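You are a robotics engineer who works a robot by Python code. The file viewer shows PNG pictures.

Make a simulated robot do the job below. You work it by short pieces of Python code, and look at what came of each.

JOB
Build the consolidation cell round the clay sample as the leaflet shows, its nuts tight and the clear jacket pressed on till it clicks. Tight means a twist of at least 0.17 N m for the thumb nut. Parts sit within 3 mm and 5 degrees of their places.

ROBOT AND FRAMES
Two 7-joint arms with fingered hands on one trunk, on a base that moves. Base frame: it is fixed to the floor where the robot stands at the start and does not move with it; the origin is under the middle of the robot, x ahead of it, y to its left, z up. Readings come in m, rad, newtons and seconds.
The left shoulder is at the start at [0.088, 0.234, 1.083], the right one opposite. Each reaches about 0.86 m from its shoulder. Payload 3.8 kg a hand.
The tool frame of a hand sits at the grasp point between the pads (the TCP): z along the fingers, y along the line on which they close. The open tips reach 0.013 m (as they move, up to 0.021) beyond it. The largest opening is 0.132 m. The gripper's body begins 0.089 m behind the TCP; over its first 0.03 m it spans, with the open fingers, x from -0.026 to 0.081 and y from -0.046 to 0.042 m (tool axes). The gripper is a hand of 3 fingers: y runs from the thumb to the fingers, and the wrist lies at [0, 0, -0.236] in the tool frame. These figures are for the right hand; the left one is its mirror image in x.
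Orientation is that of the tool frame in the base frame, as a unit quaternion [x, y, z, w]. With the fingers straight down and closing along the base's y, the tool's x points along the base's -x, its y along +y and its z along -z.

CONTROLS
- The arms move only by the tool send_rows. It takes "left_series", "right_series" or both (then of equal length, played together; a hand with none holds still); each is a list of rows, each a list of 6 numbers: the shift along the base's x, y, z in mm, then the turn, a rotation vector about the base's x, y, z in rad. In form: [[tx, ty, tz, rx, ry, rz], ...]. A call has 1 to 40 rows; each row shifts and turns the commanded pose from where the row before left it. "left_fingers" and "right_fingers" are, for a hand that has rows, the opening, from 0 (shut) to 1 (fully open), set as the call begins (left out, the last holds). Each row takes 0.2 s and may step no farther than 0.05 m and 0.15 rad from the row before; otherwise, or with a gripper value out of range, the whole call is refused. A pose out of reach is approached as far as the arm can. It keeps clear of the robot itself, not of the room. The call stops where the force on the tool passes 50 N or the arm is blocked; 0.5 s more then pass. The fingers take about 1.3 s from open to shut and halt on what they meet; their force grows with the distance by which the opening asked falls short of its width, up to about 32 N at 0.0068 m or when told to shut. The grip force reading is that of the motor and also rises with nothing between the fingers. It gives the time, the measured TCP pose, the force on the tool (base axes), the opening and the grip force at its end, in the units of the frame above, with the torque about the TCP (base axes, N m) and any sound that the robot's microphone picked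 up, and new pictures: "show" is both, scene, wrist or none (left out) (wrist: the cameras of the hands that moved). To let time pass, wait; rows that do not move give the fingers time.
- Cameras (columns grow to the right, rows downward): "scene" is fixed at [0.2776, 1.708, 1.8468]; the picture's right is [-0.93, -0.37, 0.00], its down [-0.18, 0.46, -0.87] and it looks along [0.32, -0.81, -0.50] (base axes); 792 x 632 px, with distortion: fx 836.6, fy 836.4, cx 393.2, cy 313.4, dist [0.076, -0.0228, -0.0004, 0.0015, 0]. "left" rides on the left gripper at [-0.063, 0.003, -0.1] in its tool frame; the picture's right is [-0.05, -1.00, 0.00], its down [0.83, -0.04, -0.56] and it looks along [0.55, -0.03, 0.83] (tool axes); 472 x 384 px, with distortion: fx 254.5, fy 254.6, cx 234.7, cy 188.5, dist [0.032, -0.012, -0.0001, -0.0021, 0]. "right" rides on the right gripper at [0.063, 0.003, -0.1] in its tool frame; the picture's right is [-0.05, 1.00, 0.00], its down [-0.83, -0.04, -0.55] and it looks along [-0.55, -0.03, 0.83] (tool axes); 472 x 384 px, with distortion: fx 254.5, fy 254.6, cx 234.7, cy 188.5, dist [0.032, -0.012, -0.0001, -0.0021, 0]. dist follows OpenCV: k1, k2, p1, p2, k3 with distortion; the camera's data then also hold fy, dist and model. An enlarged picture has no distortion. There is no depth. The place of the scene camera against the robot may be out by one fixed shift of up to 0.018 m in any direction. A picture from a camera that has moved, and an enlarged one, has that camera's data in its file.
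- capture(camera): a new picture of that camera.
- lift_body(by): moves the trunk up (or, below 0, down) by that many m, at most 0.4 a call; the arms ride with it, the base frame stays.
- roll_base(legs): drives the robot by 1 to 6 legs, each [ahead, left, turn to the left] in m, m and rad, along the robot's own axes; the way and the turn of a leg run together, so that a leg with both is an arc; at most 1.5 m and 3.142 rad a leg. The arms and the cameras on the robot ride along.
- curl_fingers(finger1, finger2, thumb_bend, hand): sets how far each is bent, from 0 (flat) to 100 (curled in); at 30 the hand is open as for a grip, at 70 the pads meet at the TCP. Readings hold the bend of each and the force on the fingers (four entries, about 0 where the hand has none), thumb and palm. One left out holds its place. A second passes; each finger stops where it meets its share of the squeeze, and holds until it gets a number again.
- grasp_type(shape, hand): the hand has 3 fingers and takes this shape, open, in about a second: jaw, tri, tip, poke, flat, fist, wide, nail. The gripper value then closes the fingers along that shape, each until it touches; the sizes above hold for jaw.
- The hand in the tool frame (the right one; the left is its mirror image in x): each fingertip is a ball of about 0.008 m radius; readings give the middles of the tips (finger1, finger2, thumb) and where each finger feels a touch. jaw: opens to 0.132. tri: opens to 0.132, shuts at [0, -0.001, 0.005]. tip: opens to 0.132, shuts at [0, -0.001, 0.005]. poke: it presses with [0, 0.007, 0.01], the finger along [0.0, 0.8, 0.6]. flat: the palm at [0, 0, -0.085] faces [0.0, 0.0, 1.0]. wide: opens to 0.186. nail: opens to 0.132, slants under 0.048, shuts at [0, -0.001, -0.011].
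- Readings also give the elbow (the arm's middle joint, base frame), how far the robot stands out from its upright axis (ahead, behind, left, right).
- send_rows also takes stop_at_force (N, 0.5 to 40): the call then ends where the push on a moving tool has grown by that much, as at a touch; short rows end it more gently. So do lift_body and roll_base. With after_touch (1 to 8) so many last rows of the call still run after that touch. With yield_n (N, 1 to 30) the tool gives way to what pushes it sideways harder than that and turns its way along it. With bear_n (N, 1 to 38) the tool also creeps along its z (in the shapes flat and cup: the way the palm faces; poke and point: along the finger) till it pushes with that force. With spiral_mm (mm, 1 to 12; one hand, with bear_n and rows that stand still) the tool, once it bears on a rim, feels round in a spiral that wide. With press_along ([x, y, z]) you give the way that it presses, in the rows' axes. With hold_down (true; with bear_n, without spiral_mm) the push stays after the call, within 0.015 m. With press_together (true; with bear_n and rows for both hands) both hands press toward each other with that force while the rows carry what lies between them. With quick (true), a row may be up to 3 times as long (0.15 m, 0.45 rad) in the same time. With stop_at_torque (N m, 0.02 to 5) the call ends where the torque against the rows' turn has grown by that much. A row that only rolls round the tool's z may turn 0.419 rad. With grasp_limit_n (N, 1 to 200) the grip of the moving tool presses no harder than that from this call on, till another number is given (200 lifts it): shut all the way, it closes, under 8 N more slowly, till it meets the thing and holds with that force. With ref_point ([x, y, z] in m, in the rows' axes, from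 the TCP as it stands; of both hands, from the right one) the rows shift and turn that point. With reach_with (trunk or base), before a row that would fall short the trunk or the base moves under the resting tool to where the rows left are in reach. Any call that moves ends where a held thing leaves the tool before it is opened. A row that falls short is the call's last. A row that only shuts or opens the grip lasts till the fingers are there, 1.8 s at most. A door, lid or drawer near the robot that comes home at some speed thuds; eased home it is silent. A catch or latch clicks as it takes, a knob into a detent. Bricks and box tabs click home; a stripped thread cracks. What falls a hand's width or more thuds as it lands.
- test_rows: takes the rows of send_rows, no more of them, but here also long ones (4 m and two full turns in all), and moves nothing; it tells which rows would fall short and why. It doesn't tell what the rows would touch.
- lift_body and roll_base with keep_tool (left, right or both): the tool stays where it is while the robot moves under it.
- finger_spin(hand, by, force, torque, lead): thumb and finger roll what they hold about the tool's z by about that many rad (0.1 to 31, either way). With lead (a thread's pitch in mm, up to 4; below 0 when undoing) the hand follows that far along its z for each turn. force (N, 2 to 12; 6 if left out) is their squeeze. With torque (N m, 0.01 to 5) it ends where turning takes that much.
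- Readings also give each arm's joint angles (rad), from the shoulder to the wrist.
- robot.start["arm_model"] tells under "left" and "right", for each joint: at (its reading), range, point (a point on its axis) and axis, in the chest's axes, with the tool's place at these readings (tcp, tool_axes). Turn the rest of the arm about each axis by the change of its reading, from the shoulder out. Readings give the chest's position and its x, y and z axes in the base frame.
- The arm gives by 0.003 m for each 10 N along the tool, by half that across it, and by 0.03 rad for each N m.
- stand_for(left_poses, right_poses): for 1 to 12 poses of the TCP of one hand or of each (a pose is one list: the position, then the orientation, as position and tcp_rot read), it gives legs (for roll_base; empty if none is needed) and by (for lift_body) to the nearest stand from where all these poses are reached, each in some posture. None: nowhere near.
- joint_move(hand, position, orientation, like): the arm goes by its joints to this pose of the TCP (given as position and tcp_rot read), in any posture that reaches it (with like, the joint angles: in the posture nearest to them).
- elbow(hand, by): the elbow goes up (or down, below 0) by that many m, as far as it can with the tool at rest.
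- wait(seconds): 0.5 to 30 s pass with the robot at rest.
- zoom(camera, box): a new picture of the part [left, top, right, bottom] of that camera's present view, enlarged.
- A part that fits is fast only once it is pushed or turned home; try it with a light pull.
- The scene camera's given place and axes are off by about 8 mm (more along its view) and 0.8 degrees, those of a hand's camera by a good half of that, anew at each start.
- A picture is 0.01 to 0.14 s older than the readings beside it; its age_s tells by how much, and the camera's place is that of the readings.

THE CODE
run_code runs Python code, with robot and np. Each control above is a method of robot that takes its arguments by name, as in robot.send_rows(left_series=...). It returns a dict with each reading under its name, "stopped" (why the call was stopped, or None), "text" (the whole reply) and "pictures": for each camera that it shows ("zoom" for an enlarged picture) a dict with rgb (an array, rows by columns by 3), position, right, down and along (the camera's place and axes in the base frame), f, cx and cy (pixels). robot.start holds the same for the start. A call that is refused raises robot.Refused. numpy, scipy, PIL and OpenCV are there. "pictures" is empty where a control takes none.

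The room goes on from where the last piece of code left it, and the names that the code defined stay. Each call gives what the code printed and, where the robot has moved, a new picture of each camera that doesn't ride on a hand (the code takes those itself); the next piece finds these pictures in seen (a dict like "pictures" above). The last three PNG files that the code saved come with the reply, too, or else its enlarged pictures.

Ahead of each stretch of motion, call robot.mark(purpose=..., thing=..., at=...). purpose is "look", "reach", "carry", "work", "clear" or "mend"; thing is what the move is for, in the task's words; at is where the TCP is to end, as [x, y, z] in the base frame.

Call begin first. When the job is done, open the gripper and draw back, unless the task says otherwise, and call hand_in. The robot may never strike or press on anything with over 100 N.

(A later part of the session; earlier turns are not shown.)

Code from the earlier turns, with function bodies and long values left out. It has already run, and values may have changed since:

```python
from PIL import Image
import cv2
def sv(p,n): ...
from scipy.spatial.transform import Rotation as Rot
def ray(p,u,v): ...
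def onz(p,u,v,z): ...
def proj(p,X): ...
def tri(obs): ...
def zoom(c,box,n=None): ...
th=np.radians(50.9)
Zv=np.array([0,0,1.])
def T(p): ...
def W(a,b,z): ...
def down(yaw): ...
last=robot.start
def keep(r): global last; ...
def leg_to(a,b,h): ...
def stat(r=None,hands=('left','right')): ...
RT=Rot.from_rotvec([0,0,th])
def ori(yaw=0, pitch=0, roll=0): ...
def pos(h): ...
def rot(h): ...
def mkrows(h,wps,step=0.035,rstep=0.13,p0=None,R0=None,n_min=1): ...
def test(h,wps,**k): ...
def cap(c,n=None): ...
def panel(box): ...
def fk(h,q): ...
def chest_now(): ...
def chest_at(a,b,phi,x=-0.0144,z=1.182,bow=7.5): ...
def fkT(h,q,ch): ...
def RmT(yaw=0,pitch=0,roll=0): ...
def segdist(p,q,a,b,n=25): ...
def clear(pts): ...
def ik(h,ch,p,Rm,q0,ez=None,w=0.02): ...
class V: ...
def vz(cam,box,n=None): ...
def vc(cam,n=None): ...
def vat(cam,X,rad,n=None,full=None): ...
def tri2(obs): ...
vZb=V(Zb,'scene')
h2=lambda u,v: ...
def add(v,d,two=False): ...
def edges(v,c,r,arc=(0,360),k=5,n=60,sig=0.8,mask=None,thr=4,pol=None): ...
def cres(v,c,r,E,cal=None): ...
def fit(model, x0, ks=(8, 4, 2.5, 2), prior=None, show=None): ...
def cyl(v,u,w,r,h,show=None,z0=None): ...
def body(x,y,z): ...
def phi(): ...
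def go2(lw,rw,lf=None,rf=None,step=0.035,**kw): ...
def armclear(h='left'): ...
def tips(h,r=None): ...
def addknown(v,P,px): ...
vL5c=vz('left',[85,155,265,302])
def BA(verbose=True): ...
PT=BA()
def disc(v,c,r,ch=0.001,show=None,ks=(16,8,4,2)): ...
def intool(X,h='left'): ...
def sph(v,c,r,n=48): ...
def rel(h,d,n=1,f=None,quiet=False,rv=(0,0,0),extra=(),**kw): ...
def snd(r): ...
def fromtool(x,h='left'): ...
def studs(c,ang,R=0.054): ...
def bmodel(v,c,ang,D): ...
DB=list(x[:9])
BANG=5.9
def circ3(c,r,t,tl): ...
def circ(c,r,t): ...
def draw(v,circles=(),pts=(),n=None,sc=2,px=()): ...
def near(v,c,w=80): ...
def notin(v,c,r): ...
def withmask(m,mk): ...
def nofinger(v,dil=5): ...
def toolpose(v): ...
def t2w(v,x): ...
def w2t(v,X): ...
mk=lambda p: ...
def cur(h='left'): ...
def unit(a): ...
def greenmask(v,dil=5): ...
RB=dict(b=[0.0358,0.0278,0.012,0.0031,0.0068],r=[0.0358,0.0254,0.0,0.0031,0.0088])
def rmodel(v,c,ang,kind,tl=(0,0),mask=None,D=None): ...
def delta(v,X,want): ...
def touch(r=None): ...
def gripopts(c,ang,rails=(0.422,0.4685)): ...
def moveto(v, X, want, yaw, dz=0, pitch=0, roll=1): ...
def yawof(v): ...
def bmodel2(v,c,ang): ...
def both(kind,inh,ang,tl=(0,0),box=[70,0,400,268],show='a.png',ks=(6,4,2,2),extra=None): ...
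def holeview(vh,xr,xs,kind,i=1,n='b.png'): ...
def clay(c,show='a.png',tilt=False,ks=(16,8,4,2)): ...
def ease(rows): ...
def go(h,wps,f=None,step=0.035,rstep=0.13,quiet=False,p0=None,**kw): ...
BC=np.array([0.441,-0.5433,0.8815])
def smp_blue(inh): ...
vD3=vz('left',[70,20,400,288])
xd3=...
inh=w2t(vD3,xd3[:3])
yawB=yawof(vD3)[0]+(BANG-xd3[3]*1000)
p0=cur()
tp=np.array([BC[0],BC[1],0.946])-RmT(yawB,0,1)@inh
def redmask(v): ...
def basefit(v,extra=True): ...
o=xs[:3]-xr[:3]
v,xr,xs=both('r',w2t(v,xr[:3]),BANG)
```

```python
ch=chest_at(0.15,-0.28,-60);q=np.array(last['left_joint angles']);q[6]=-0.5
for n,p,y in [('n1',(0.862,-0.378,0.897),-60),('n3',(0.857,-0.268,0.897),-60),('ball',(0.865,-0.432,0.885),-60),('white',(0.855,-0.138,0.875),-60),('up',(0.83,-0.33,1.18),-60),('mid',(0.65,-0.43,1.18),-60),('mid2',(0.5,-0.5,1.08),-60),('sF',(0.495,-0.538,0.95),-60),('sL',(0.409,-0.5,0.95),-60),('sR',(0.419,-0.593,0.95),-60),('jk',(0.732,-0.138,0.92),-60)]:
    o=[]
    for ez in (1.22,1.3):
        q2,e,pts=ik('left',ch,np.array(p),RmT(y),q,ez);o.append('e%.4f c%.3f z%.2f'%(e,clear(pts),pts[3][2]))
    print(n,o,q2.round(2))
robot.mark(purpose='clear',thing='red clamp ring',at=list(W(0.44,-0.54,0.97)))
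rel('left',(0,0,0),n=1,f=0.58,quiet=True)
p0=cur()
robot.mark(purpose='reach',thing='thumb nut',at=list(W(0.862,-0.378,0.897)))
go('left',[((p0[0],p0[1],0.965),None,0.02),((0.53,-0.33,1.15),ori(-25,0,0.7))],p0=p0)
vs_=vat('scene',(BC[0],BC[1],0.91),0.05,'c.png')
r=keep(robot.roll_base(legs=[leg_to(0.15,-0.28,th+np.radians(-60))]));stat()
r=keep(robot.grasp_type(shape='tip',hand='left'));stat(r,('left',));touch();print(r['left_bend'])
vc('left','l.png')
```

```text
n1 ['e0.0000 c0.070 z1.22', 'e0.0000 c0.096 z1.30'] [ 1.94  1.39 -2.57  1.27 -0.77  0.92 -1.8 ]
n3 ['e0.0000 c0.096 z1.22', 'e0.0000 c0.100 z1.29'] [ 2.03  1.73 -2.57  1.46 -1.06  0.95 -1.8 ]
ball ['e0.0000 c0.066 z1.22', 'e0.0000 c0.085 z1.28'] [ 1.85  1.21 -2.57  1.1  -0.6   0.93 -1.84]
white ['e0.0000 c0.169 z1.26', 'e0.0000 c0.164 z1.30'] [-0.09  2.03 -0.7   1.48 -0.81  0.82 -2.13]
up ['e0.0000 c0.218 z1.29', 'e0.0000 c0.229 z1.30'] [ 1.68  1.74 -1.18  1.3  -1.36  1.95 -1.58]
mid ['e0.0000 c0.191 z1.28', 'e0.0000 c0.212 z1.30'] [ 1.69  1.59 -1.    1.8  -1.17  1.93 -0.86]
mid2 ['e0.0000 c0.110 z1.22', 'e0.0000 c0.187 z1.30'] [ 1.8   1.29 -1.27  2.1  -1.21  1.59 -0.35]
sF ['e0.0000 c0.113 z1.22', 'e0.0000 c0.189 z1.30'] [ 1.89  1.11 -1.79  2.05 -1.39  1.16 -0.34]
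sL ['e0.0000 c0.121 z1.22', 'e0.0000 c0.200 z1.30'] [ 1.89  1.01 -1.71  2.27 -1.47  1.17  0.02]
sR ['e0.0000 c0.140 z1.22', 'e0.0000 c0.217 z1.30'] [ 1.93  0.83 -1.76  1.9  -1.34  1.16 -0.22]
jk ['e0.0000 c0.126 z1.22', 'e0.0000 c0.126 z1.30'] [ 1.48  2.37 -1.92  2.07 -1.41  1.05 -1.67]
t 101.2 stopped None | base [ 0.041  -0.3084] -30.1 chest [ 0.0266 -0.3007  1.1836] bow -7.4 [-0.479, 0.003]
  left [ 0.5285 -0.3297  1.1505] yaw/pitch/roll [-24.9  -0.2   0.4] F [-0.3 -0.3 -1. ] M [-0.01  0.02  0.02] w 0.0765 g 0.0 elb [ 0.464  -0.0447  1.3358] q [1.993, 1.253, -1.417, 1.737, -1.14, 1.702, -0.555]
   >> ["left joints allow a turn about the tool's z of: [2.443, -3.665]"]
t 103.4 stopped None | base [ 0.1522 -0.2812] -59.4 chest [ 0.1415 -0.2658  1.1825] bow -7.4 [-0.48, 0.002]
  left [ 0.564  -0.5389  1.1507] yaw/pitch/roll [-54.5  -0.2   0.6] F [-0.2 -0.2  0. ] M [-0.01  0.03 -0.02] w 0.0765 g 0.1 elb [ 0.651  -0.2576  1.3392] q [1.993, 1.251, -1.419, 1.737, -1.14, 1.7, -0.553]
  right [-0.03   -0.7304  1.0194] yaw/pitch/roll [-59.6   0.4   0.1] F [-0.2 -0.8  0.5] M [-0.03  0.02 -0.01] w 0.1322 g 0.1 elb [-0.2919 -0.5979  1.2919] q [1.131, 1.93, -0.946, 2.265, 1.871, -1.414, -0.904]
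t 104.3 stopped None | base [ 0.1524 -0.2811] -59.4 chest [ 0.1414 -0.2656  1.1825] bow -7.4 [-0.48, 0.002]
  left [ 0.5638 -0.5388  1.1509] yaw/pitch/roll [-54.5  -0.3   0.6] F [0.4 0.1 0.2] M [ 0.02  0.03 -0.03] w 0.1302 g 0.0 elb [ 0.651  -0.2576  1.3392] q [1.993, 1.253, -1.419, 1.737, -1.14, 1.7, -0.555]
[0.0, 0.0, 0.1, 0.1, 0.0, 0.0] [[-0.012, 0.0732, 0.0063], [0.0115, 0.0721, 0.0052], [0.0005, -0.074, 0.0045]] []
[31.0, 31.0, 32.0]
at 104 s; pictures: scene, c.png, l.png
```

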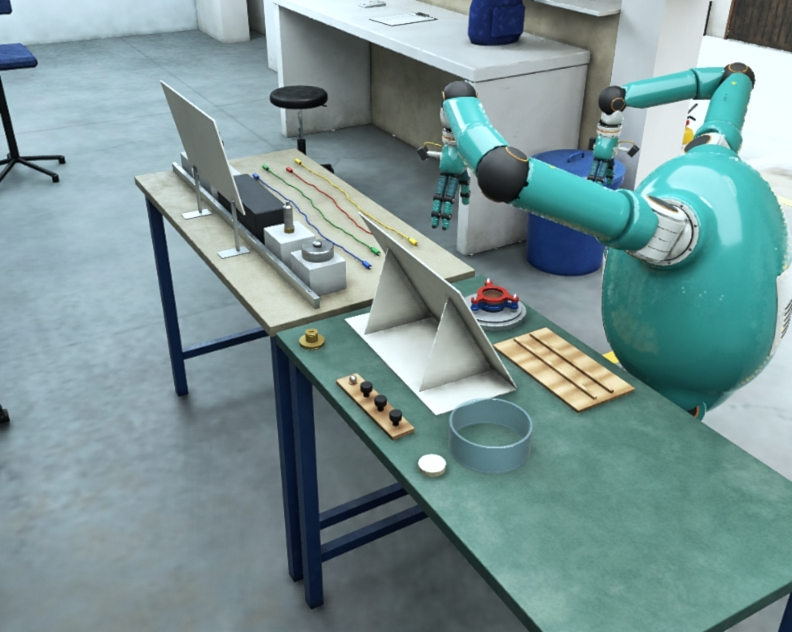

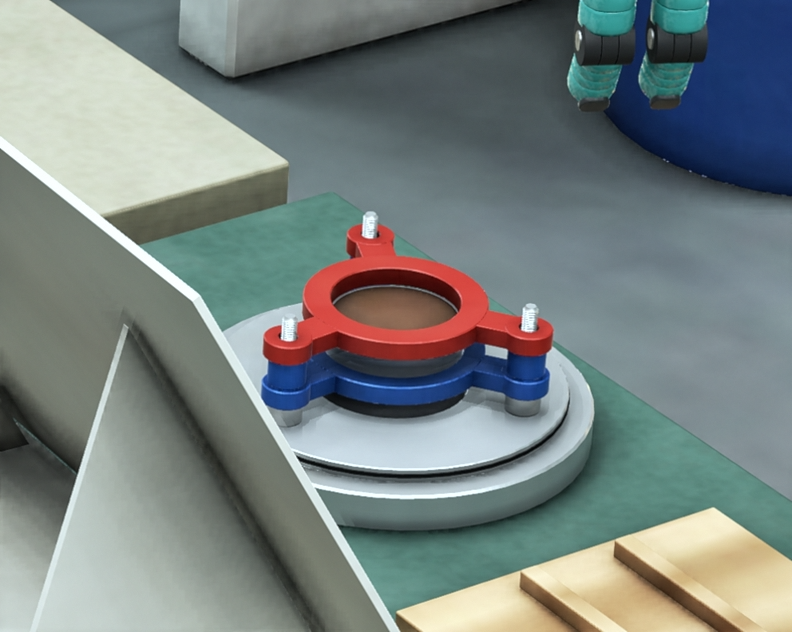

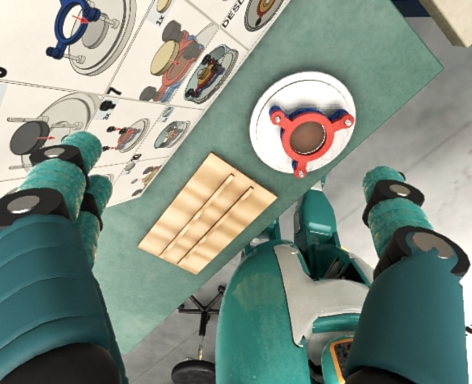

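```python
for k in ('n1','n2','n3'):
    x=fit(lambda x:[(v,x[:3],x[3],{}) for v in (vL5c,vZb)],list(PT[k])+[0.012],ks=(5,3,2))
n1=PT['n1'].copy()
lw=[((0.66,-0.48,1.178),ori(-57,0,0.7)),((0.825,-0.39,1.175),ori(-60,0,0.7)),((n1[0],n1[1],1.07),None),((n1[0],n1[1],0.935),None)]
test('left',lw)
robot.mark(purpose='reach',thing='thumb nut',at=list(W(n1[0],n1[1],0.897)))
go('left',lw,f=0.34);armclear();touch()
vN=vc('left','l.png');vNb=vat('left',n1-[0,0,0.01],0.03,full=vN)
x=fit(lambda x:[(vNb,(x[0],x[1],n1[2]),x[2],dict(n=90))],[n1[0],n1[1],0.012],ks=(16,8,4,2),show='a.png')
vs_=vat('scene',n1,0.05,'b.png')
```

```text
fit [ 0.8625 -0.378   0.8987  0.0116] med px 0.13 n [54, 53]
fit [ 0.8598 -0.3231  0.8987  0.0116] med px 0.15 n [55, 53]
fit [ 0.8572 -0.2681  0.8987  0.0115] med px 0.09 n [55, 53]
every row is in reach
left fingertips at the last pose, as now bent (base frame): [[0.861, 0.501, 0.929], [0.837, 0.504, 0.93], [0.826, 0.358, 0.929]]
t 108.6 stopped None | base [ 0.1524 -0.2811] -59.4 chest [ 0.1418 -0.2667  1.1825] bow -7.7 [-0.48, 0.002]
  left [ 0.8627 -0.3785  0.9356] yaw/pitch/roll [-59.7   0.2   0.6] F [-0.8  0.6 -0.5] M [ 0.01 -0.01  0.02] w 0.0456 g 0.0 elb [ 0.6862 -0.1503  1.2503] q [1.421, 1.566, -1.566, 1.293, -1.281, 1.293, -1.587]
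   >> ["left joints allow a turn about the tool's z of: [1.396, -4.538]"]
arm clearance 0.097
[0.1, 0.0, 0.2, 0.1, 0.0, 0.0] [[-0.0117, 0.0298, 0.0055], [0.0119, 0.0313, 0.006], [0.0003, -0.0319, 0.0038]] []
fit [ 0.8611 -0.3784  0.0117] med px 0.20 n [72]
at 109 s; pictures: scene, l.png, a.png, b.png
```

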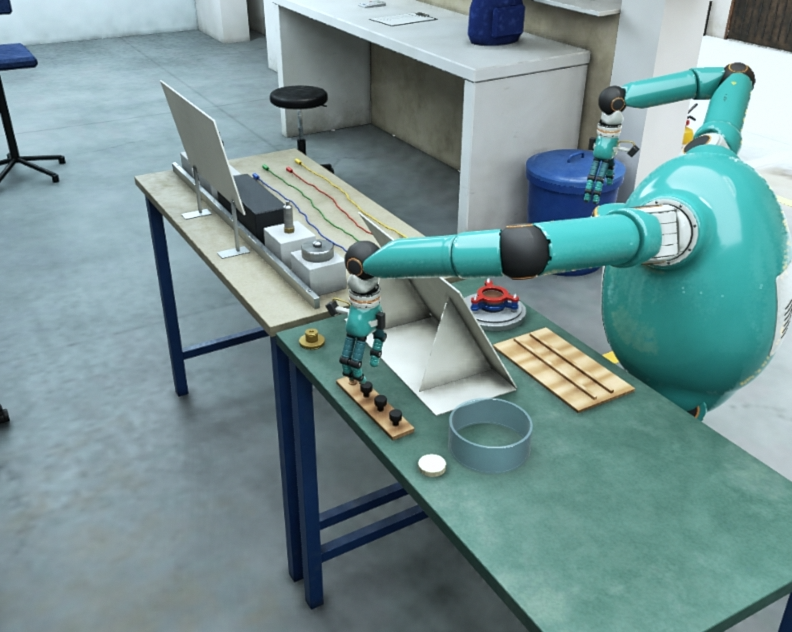

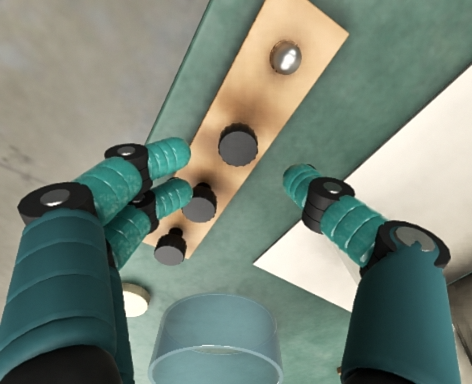

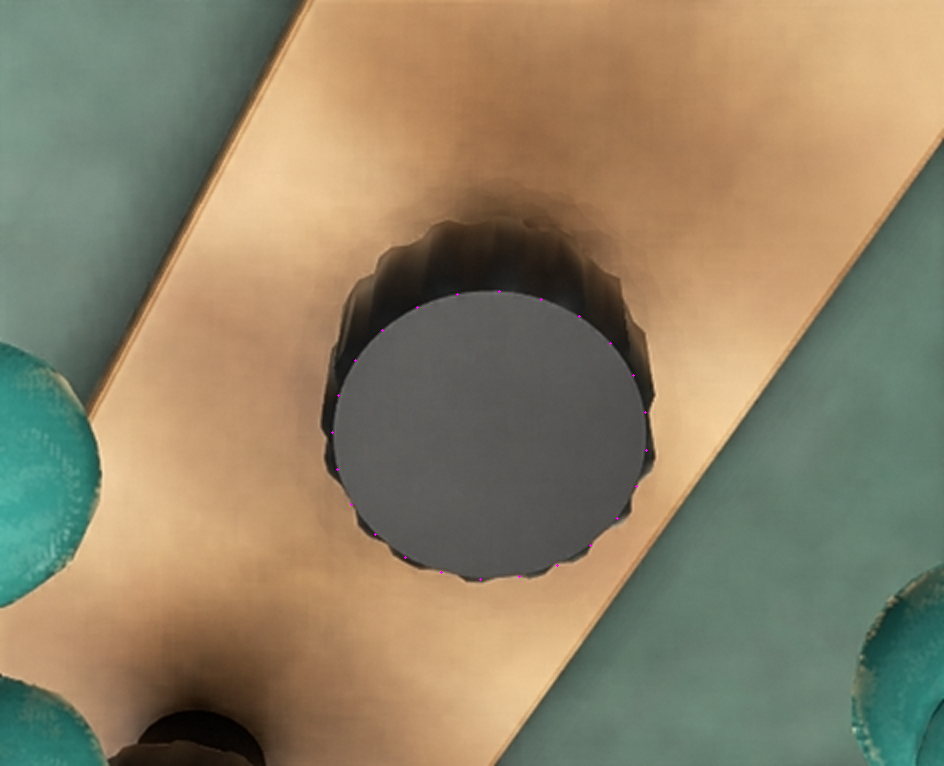

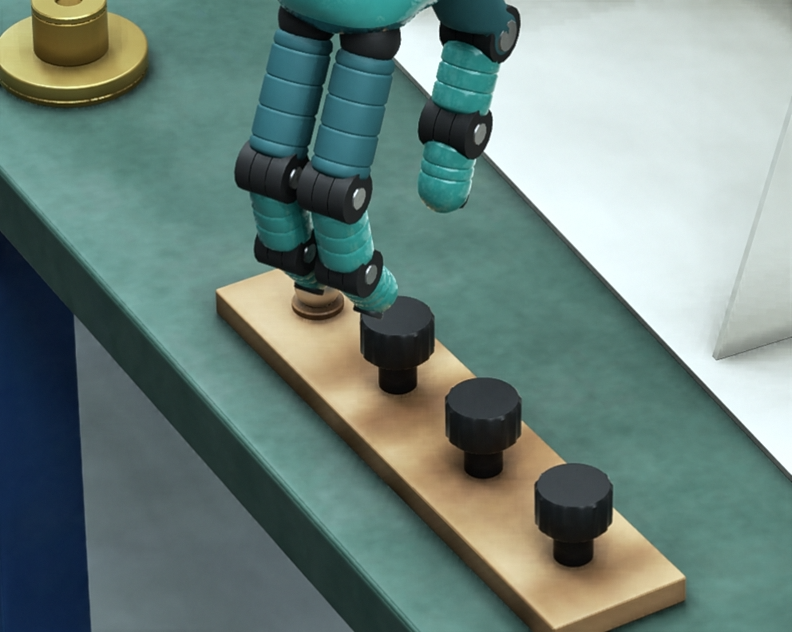

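```python
c=np.array([x[0],x[1],n1[2]])
def nut(c,show='a.png',tilt=False,zfix=False,ks=(16,8,4,2),r=0.0117):
    v=vat('left',np.array(c[:3])-[0,0,0.005],0.025);nf=nofinger(v)
    kw=dict(n=120,mask=nf,thr=2)
    if tilt: x=fit(lambda x:[(v,x[:5],r,kw)],list(c[:3])+[0,0],ks=ks,show=show)
    elif zfix: x=np.r_[fit(lambda x:[(v,(x[0],x[1],c[2]),r,kw)],c[:2],ks=ks,show=show),c[2]]
    else: x=fit(lambda x:[(v,x[:3],r,kw)],c[:3],ks=ks,show=show)
    print('in tool',w2t(v,x[:3]));return v,x
cs=[]
for k in ('n2','n3'):
    P=PT[k];cs+=[[P[0],P[1],0.8987,0.0117],[P[0],P[1],0.8987-0.015,0.0123],[P[0],P[1],0.870,0.006]]
Image.fromarray(draw(vs_,cs,sc=4)[1400:2400,1600:2700]).save('b.png')
d=delta(vN,c,[0,0,-0.002]);print(d)
rel('left',(d[0],d[1],d[2]+0.012),n=2,quiet=True,extra=[(0,0,-0.007),(0,0,-0.005)])
v,xn=nut(c);stat(None,('left',));armclear()
```

```text
[-0.001   0.0015 -0.0406]
fit [ 0.8604 -0.3778  0.8955] med px 0.10 n [105]
in tool [-0.0009 -0.0009 -0.0023]
t 109.8 stopped None | base [ 0.1524 -0.2811] -59.4 chest [ 0.1422 -0.2671  1.1822] bow -7.8 [-0.48, 0.002]
  left [ 0.8618 -0.3766  0.8953] yaw/pitch/roll [-59.7   0.2   0.6] F [-0.4  0.5  0. ] M [-0.01  0.01  0.  ] w 0.0456 g 0.1 elb [ 0.686  -0.1546  1.2366] q [1.381, 1.536, -1.63, 1.288, -1.26, 1.187, -1.593]
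arm clearance 0.075
at 110 s; pictures: scene, b.png, a.png
```

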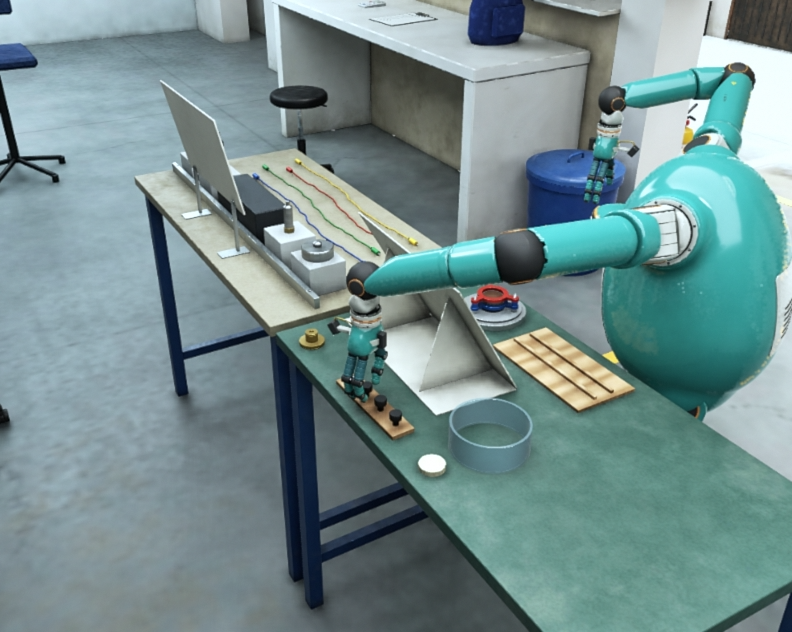

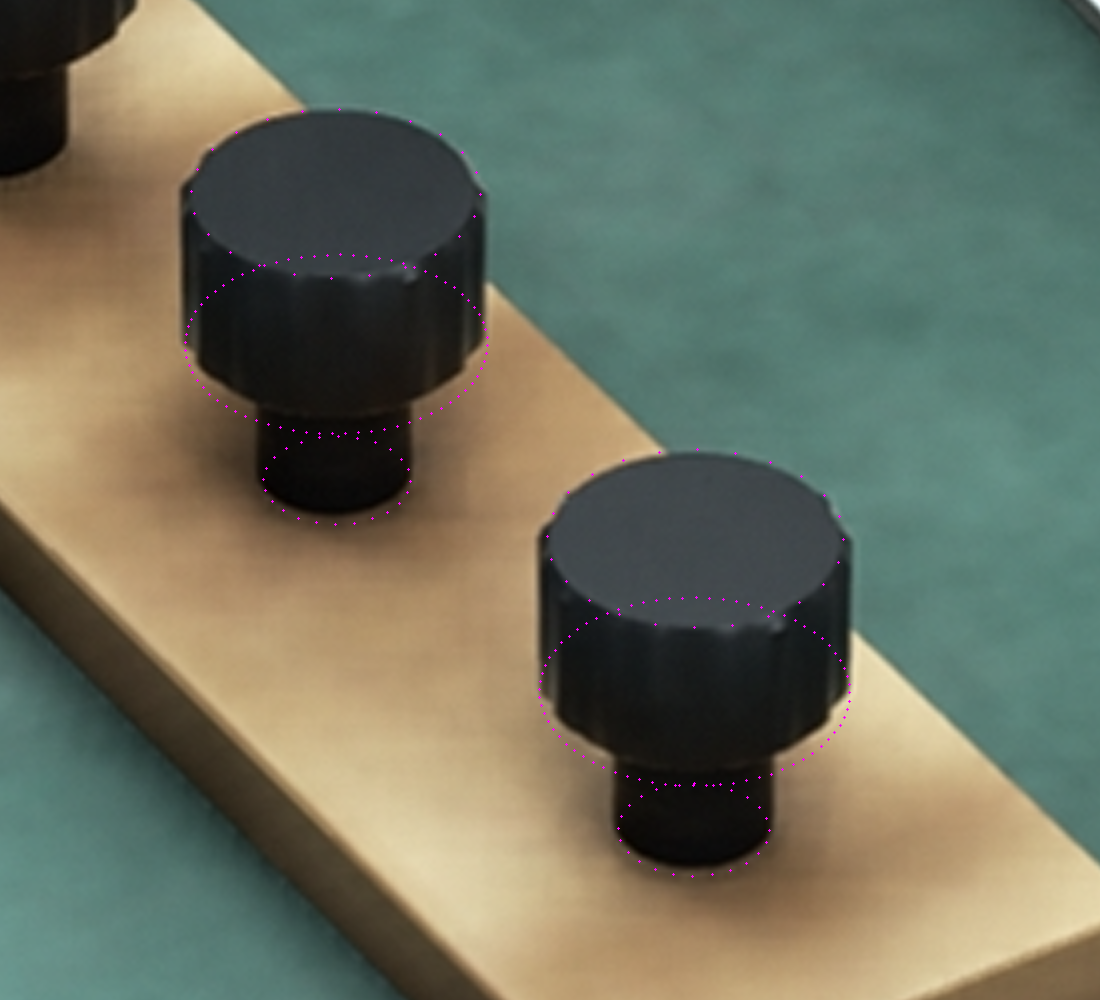

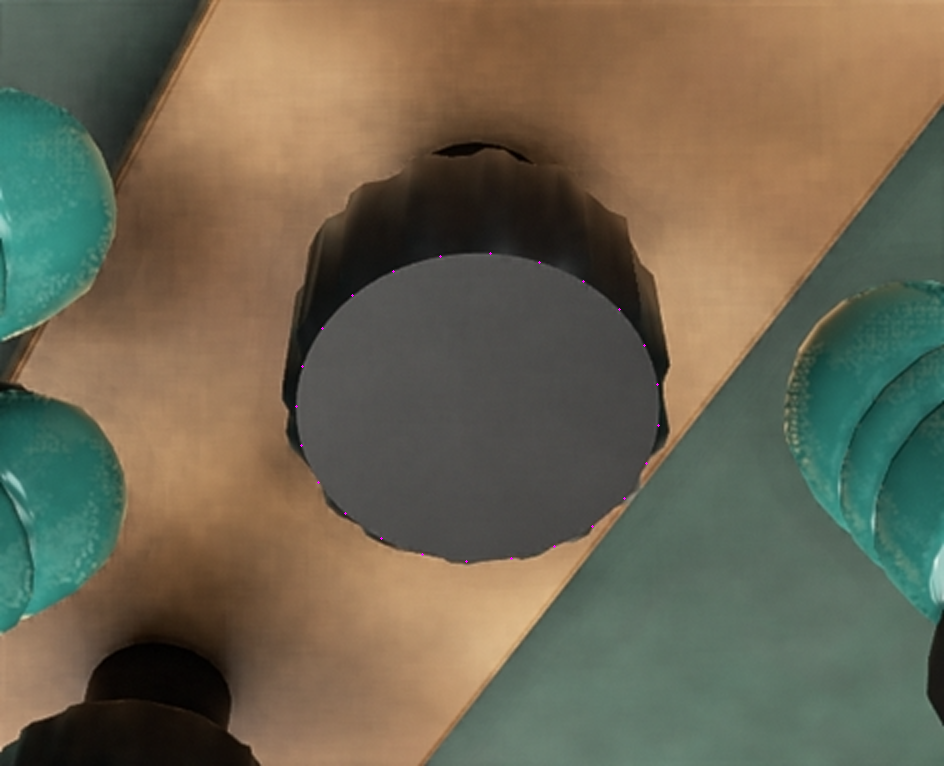

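```python
d=delta(v,xn,[0,0,-0.0023]);rel('left',d,n=1,quiet=True)
r=rel('left',(0,0,0),n=1,f=0,grasp_limit_n=7);touch()
v,xn2=nut(xn,tilt=True)
robot.mark(purpose='carry',thing='thumb nut',at=list(W(0.419,-0.593,0.955)))
r=rel('left',(0,0,0.025),n=4);touch()
v,xn3=nut(xn2[:3]+[0,0,0.025],tilt=True,show='b.png')
vs_=vat('scene',xn3[:3],0.03,'c.png')
```

```text
t 112.3 stopped None | base [ 0.1524 -0.2811] -59.4 chest [ 0.1421 -0.267   1.1822] bow -7.8 [-0.48, 0.002]
  left [ 0.8613 -0.3778  0.8953] yaw/pitch/roll [-59.7   0.2   0.6] F [0.1 0.6 1.4] M [ 0.03 -0.01  0.03] w 0.0153 g 6.7 elb [ 0.6862 -0.1579  1.2347] q [1.381, 1.532, -1.63, 1.283, -1.26, 1.189, -1.593]
   >> ["left joints allow a turn about the tool's z of: [1.396, -4.712]"]
[3.7, 3.3, 0.1, 0.1, 7.2, 0.0] [[-0.012, 0.0165, 0.0065], [0.012, 0.015, 0.0059], [0.0005, -0.0171, 0.0039]] ['left_touch: [[-0.0078, 0.0123, 0.0052], [0.0057, 0.0101, 0.0047], [-0.0007, -0.0108, 0.0038]]']
fit [ 0.8635 -0.376   0.8978 -0.0377 -0.035 ] med px 0.06 n [100]
in tool [ 0.0006  0.003  -0.0026]
t 113.6 stopped None | base [ 0.1524 -0.2811] -59.4 chest [ 0.1421 -0.267   1.1822] bow -7.8 [-0.48, 0.002]
  left [ 0.8616 -0.3782  0.9191] yaw/pitch/roll [-59.7   0.2   0.6] F [0.5 0.2 0.3] M [0.01 0.02 0.01] w 0.0154 g 7.2 elb [ 0.6879 -0.1511  1.2436] q [1.419, 1.56, -1.609, 1.299, -1.267, 1.244, -1.59]
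   >> ["left joints allow a turn about the tool's z of: [1.396, -4.538]"]
[3.8, 3.7, 0.1, 0.1, 7.4, 0.1] [[-0.012, 0.0165, 0.0065], [0.0118, 0.0148, 0.0047], [0.0005, -0.0171, 0.0039]] ['left_touch: [[-0.0076, 0.0114, 0.005], [0.007, 0.0096, 0.0052], [0.0005, -0.0108, 0.0041]]']
fit [ 0.8624 -0.3764  0.924  -0.0329 -0.0042] med px 0.06 n [98]
in tool [ 0.0003  0.0026 -0.0028]
at 114 s; pictures: scene, a.png, b.png, c.png
```

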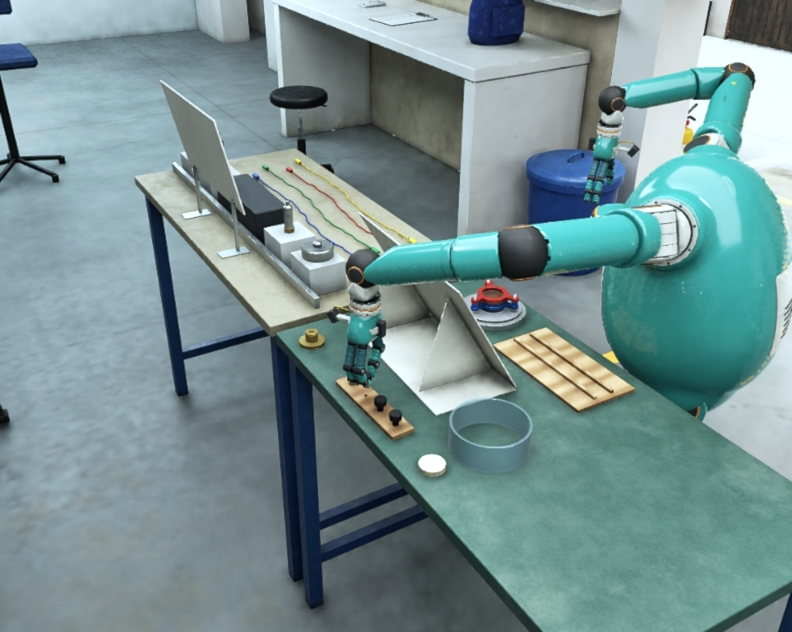

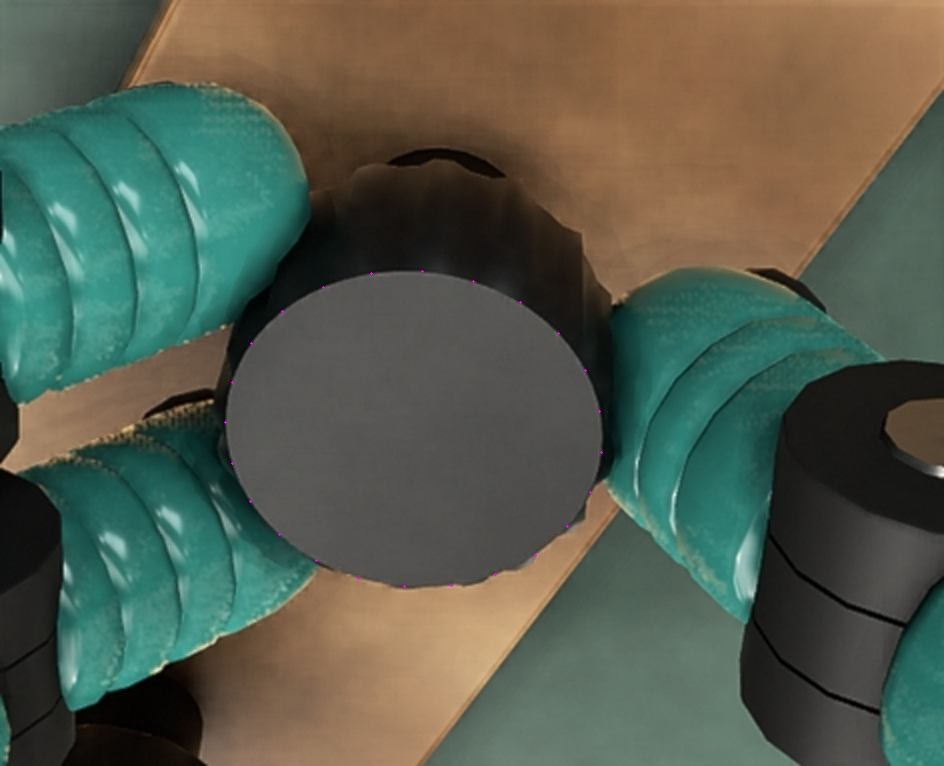

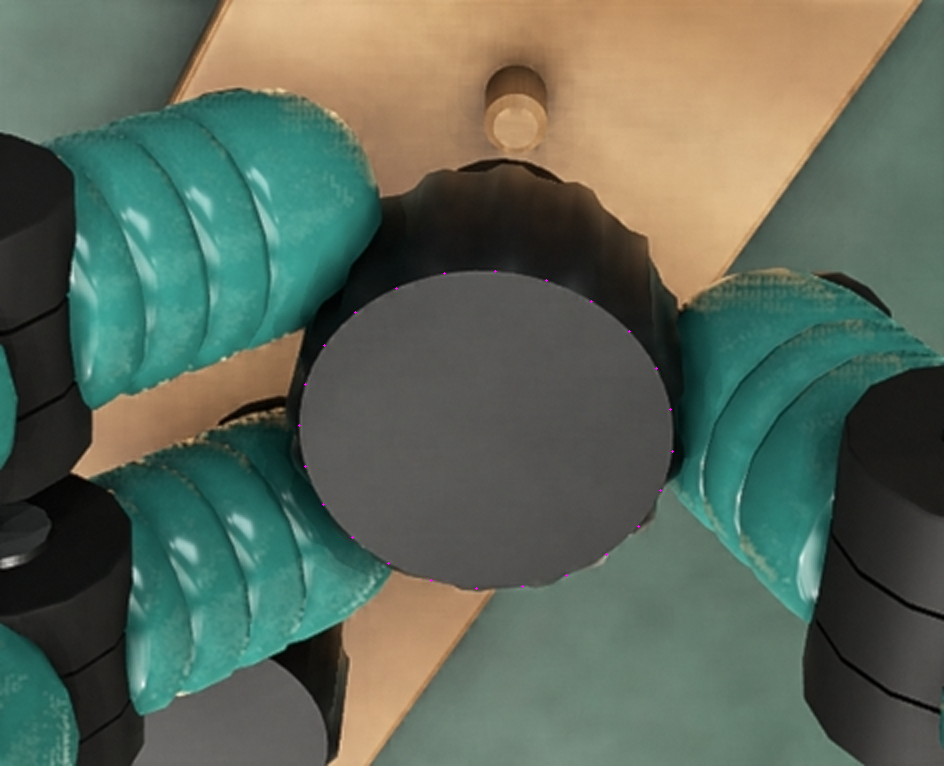

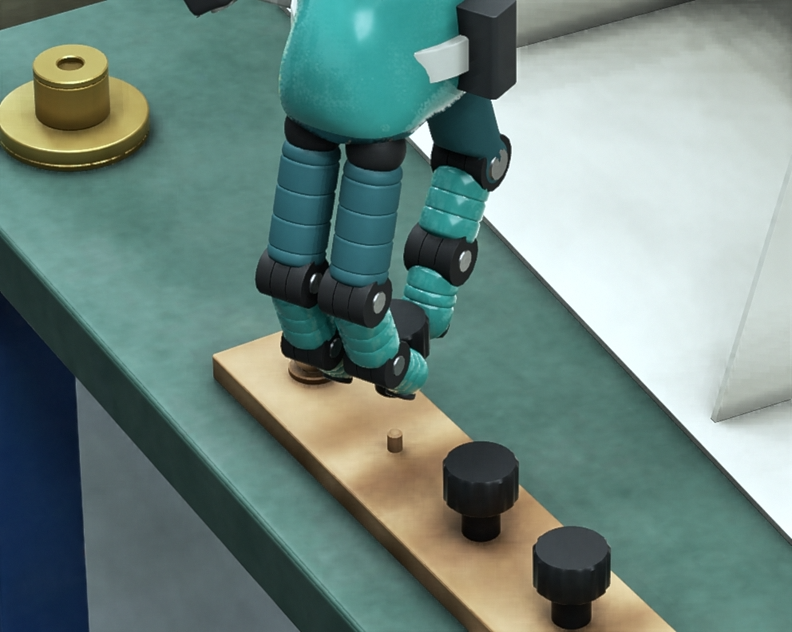

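```python
def axis_in_tool(v,x):
    n=np.array([-x[3],-x[4],1.]);n/=np.linalg.norm(n);return toolpose(v)[1].T@n
def level(yaw,ax):
    R=RmT(yaw,0,0);n=R@ax;rv=np.cross(n,Zv);return Rot.from_rotvec(rv).as_matrix()@R
def toRot(Rm): return RT*Rot.from_matrix(Rm)
inh=w2t(v,xn3[:3]);ax=axis_in_tool(v,xn3);print(inh,ax)
BC=np.array([0.4411,-0.5436,0.8815]);ST=studs(BC,BANG)
def carry_nut(i,inh,ax,yaw=60):
    Rm=level(yaw,ax);tp=np.array([ST[i][0],ST[i][1],0.965])-Rm@inh;p0=cur()
    lw=[((p0[0]-0.004,p0[1],1.10),None,0.04),((0.82,p0[1]-0.02,1.185),ori(-45)),((0.66,(p0[1]+tp[1])/2,1.185),ori(-5)),((tp[0]+0.03,tp[1]+0.015,1.06),ori(yaw-8)),(tp,toRot(Rm),0.03)]
    print(robot.test_rows(left_series=mkrows('left',lw,p0=p0))['text'].split('\n')[0],len(mkrows('left',lw,p0=p0)))
    robot.mark(purpose='carry',thing='thumb nut',at=list(W(*tp)))
    return go('left',lw,p0=p0)
carry_nut(2,inh,ax);touch()
vT=vc('left','l.png')
v,xn=nut(t2w(vT,inh),tilt=True)
vs_=vat('scene',list(ST[2])+[0.94],0.03,'c.png')
```

```text
[ 0.0003  0.0026 -0.0028] [-0.0106  0.0396 -0.9992]
every row is in reach 26
t 119.5 stopped None | base [ 0.1524 -0.2811] -59.4 chest [ 0.1417 -0.2663  1.1829] bow -7.5 [-0.48, 0.002]
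  left [ 0.4219 -0.5933  0.9597] yaw/pitch/roll [59.7 -0.5  2.7] F [-0.3  0.5 -0.5] M [-0.01 -0.02 -0.02] w 0.0157 g 7.3 elb [ 0.6071 -0.3823  1.2869] q [1.881, 0.846, -1.676, 1.845, -1.295, 1.23, 1.806]
   >> ["left joints allow a turn about the tool's z of: [4.712, -1.222]"]
[4.9, 3.5, 0.1, 0.0, 7.5, 0.1] [[-0.0116, 0.0169, 0.005], [0.0118, 0.0148, 0.0047], [0.0005, -0.0171, 0.0039]] ['left_touch: [[-0.008, 0.0125, 0.0053], [0.0064, 0.0101, 0.0056], [0.0002, -0.0114, 0.0039]]']
fit [ 0.4215 -0.5915  0.964  -0.0141  0.0037] med px 0.08 n [97]
in tool [ 0.0002  0.0024 -0.0029]
at 120 s; pictures: scene, l.png, a.png, c.png
```

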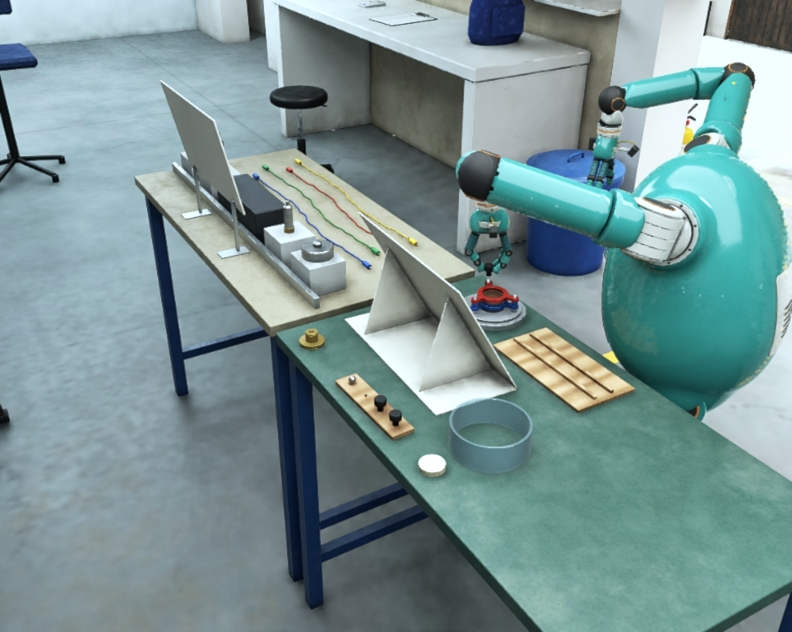

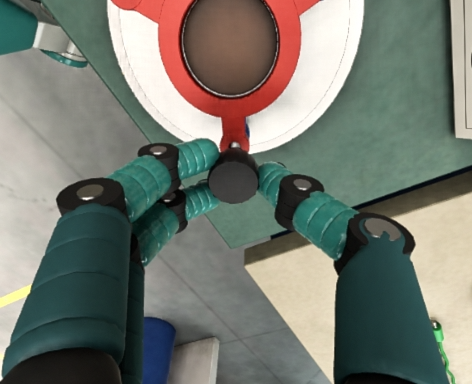

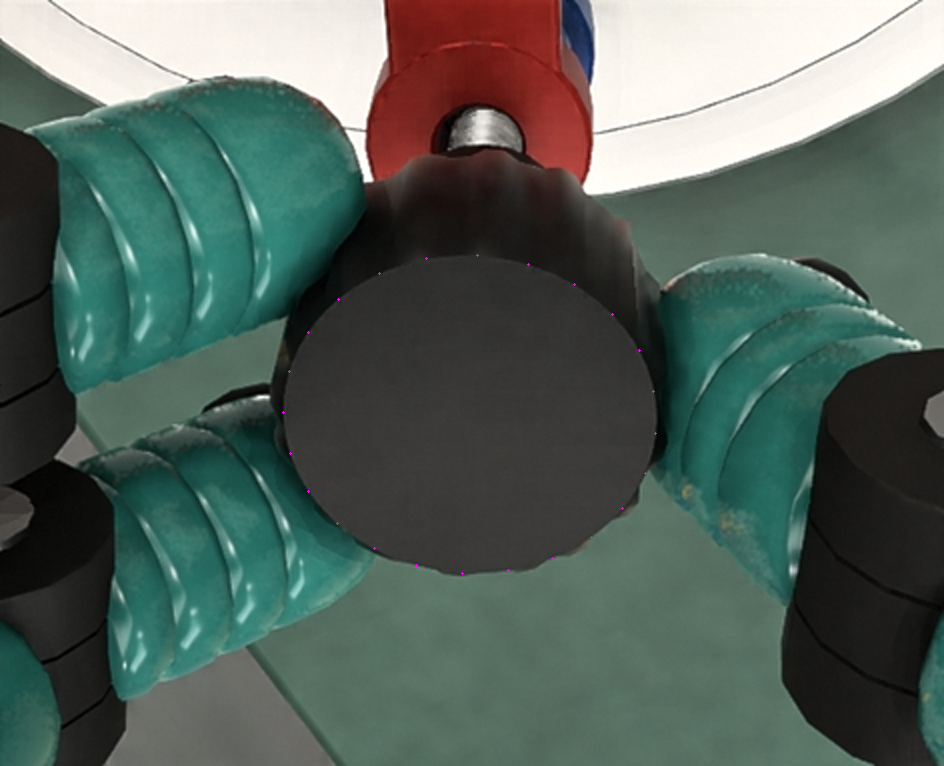

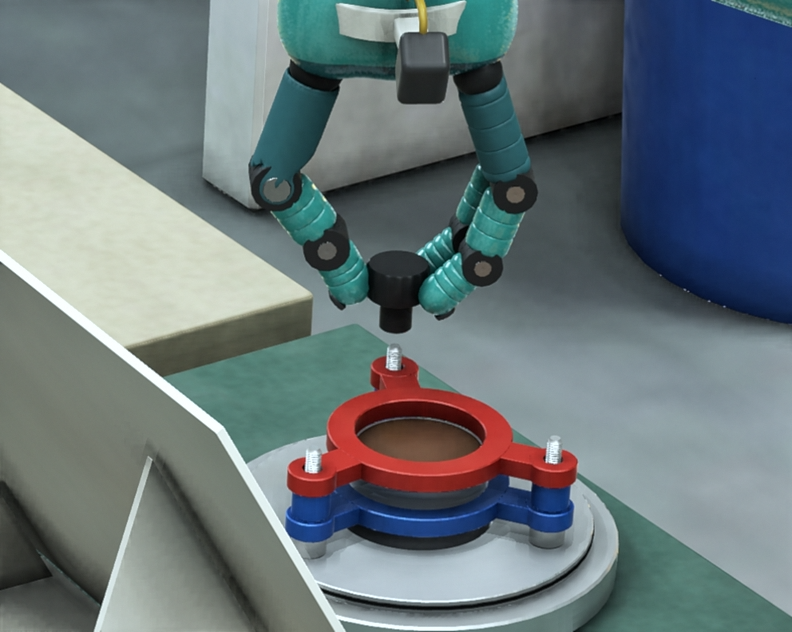

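```python
def darkmask(v,thr=70,dil=4):
    m=(v.rgb.max(-1)<thr).astype(np.uint8);m=cv2.morphologyEx(m,cv2.MORPH_OPEN,np.ones((5,5),np.uint8));m=cv2.dilate(m,np.ones((2*dil+1,2*dil+1),np.uint8));return lambda p:m[int(p[1]),int(p[0])]==0
def cellfit(v,show=None,hide=()):
    nf=nofinger(v);hs=[notin(v,c,r) for c,r in hide]
    im=v.rgb.astype(int);col=cv2.dilate(((im.max(-1)-im.min(-1))>45).astype(np.uint8),np.ones((9,9),np.uint8))
    m0=lambda p: nf(p) and all(h(p) for h in hs)
    mk=lambda p: m0(p) and col[int(p[1]),int(p[0])]==0
    def mod(x):
        m=withmask(bmodel(v,x[:3],BANG,DB)[1:3],mk)+rmodel(v,[x[0]+x[3],x[1]+x[4],x[2]+0.0368],5.3,'r',mask=m0)
        return [mm for mm in m if abs(mm[2]-RB['r'][3])>1e-6]
    return fit(mod,list(BC)+[0,0],ks=(10,6,4,2,2),prior=lambda x:[(x[3]+0.0002)/0.0001,(x[4]+0.0003)/0.0001],show=show)
def nutstud(i,xn,vn):
    bot=np.array([xn[0]+0.028*xn[3],xn[1]+0.028*xn[4],xn[2]-0.028])
    v=vz('left',[60,0,410,285]);xs=cellfit(v,hide=[(xn[:3],0.013),(xn[:3]-[0,0,0.014],0.013)],show='b.png')
    s=np.r_[studs(xs,BANG)[i],xs[2]+DB[8]]
    draw(vn,[list(xn)+[0.0117],list(bot)+[0.0062],[xn[0]+0.014*xn[3],xn[1]+0.014*xn[4],xn[2]-0.014,0.0125],list(s[:2])+[s[2]-0.0096,0.0026],list(s)+[0.002]],n='a.png')
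    print('stud',s,'bottom',bot,'offset',s-bot,'tilt',np.degrees(xn[3:5]));return s,bot
s,bot=nutstud(2,xn,v)
sv_=vat('scene',s,0.02);u=sv_.proj(s)[0].astype(int)
Image.fromarray(draw(sv_,[list(bot)+[0.0062],list(xn)+[0.0117],list(s)+[0.002]],sc=6)[(u[1]-110)*6:(u[1]+50)*6,(u[0]-80)*6:(u[0]+80)*6]).save('c.png')
```

```text
fit [ 0.4421 -0.5424  0.8821 -0.0001 -0.0003] med px 0.18 n [38, 36, 50, 49, 0, 7, 5]
stud [ 0.4201 -0.5917  0.9285] bottom [ 0.4211 -0.5914  0.936 ] offset [-0.001  -0.0003 -0.0075] tilt [-0.8088  0.2089]
at 120 s; pictures: b.png, a.png, c.png
```

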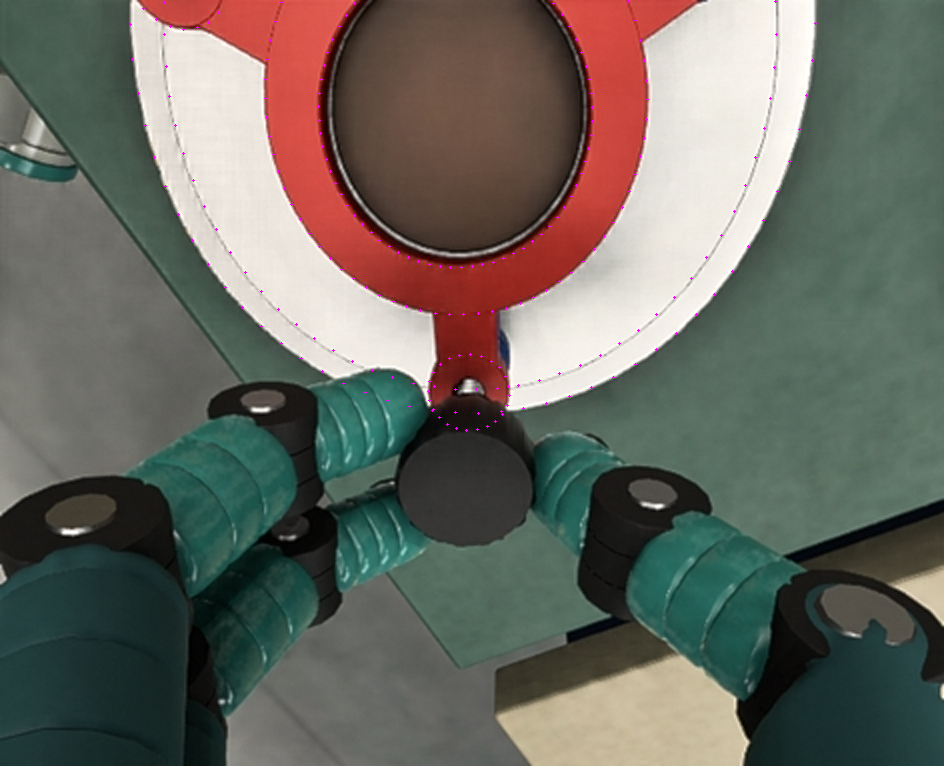

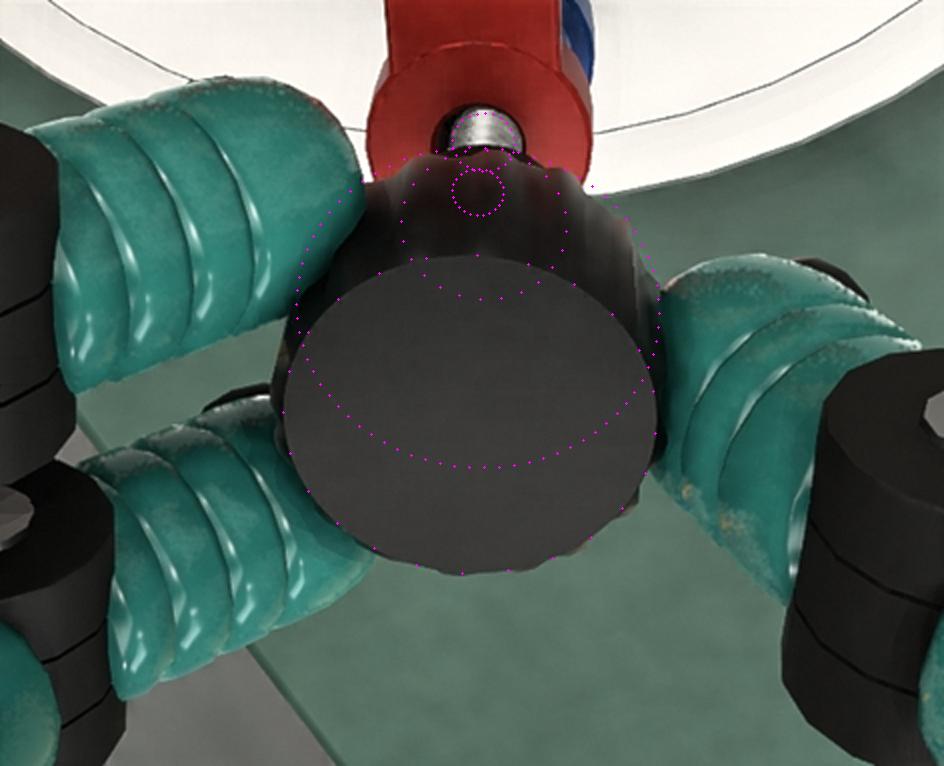

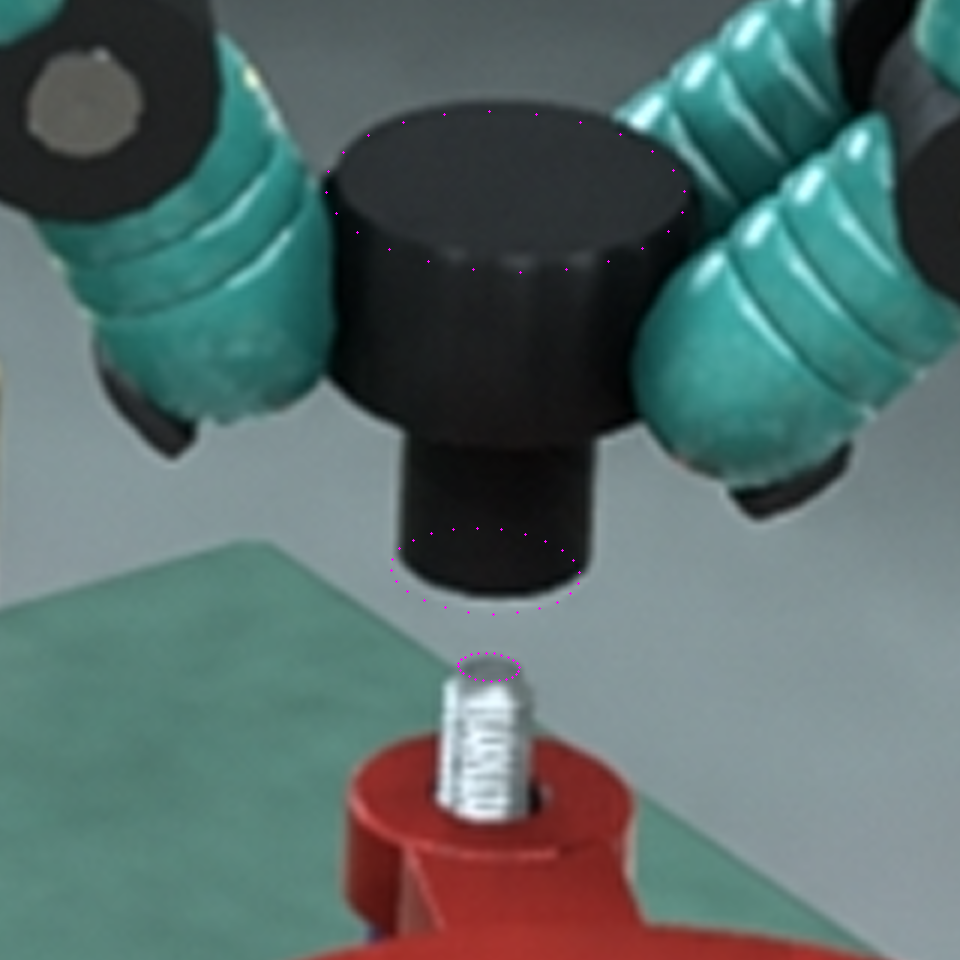

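```python
def nut2(v,sv_,xn,r=None):
    nf=nofinger(v);nf2=nofinger(sv_,2)
    def mod(x):
        rr=x[5] if r is None else r
        bot=[x[0]+0.0275*x[3],x[1]+0.0275*x[4],x[2]-0.0275,x[3],x[4]];ar=near(sv_,bot,85)
        return [(v,x[:5],rr,dict(n=120,mask=nf,thr=2)),(sv_,x[:5],rr,dict(n=40,arc=(ar[0]+85+120,ar[0]+85+240))),(sv_,bot,x[-1],dict(n=40,arc=ar))]
    return fit(mod,list(xn[:5])+([0.0116] if r is None else [])+[0.0062],ks=(4,3,2,2))
xx=nut2(v,sv_,xn);print(xx*1000)
xst=fit(lambda x:[(sv_,(x[0],x[1],s[2]-0.001),0.0028,dict(n=30,arc=(53+90,53+270)))],s[:2],ks=(2,2));print(xst-s[:2])
```

```text
fit [ 0.4219 -0.5909  0.9652 -0.0274  0.0107  0.0116  0.0063] med px 0.18 n [94, 40, 40]
[ 421.9001 -590.8806  965.1909  -27.4186   10.6654   11.5711    6.2459]
fit [ 0.42   -0.5921] med px 0.26 n [25]
[-0.     -0.0005]
at 120 s; pictures: none, as the robot has not moved
```

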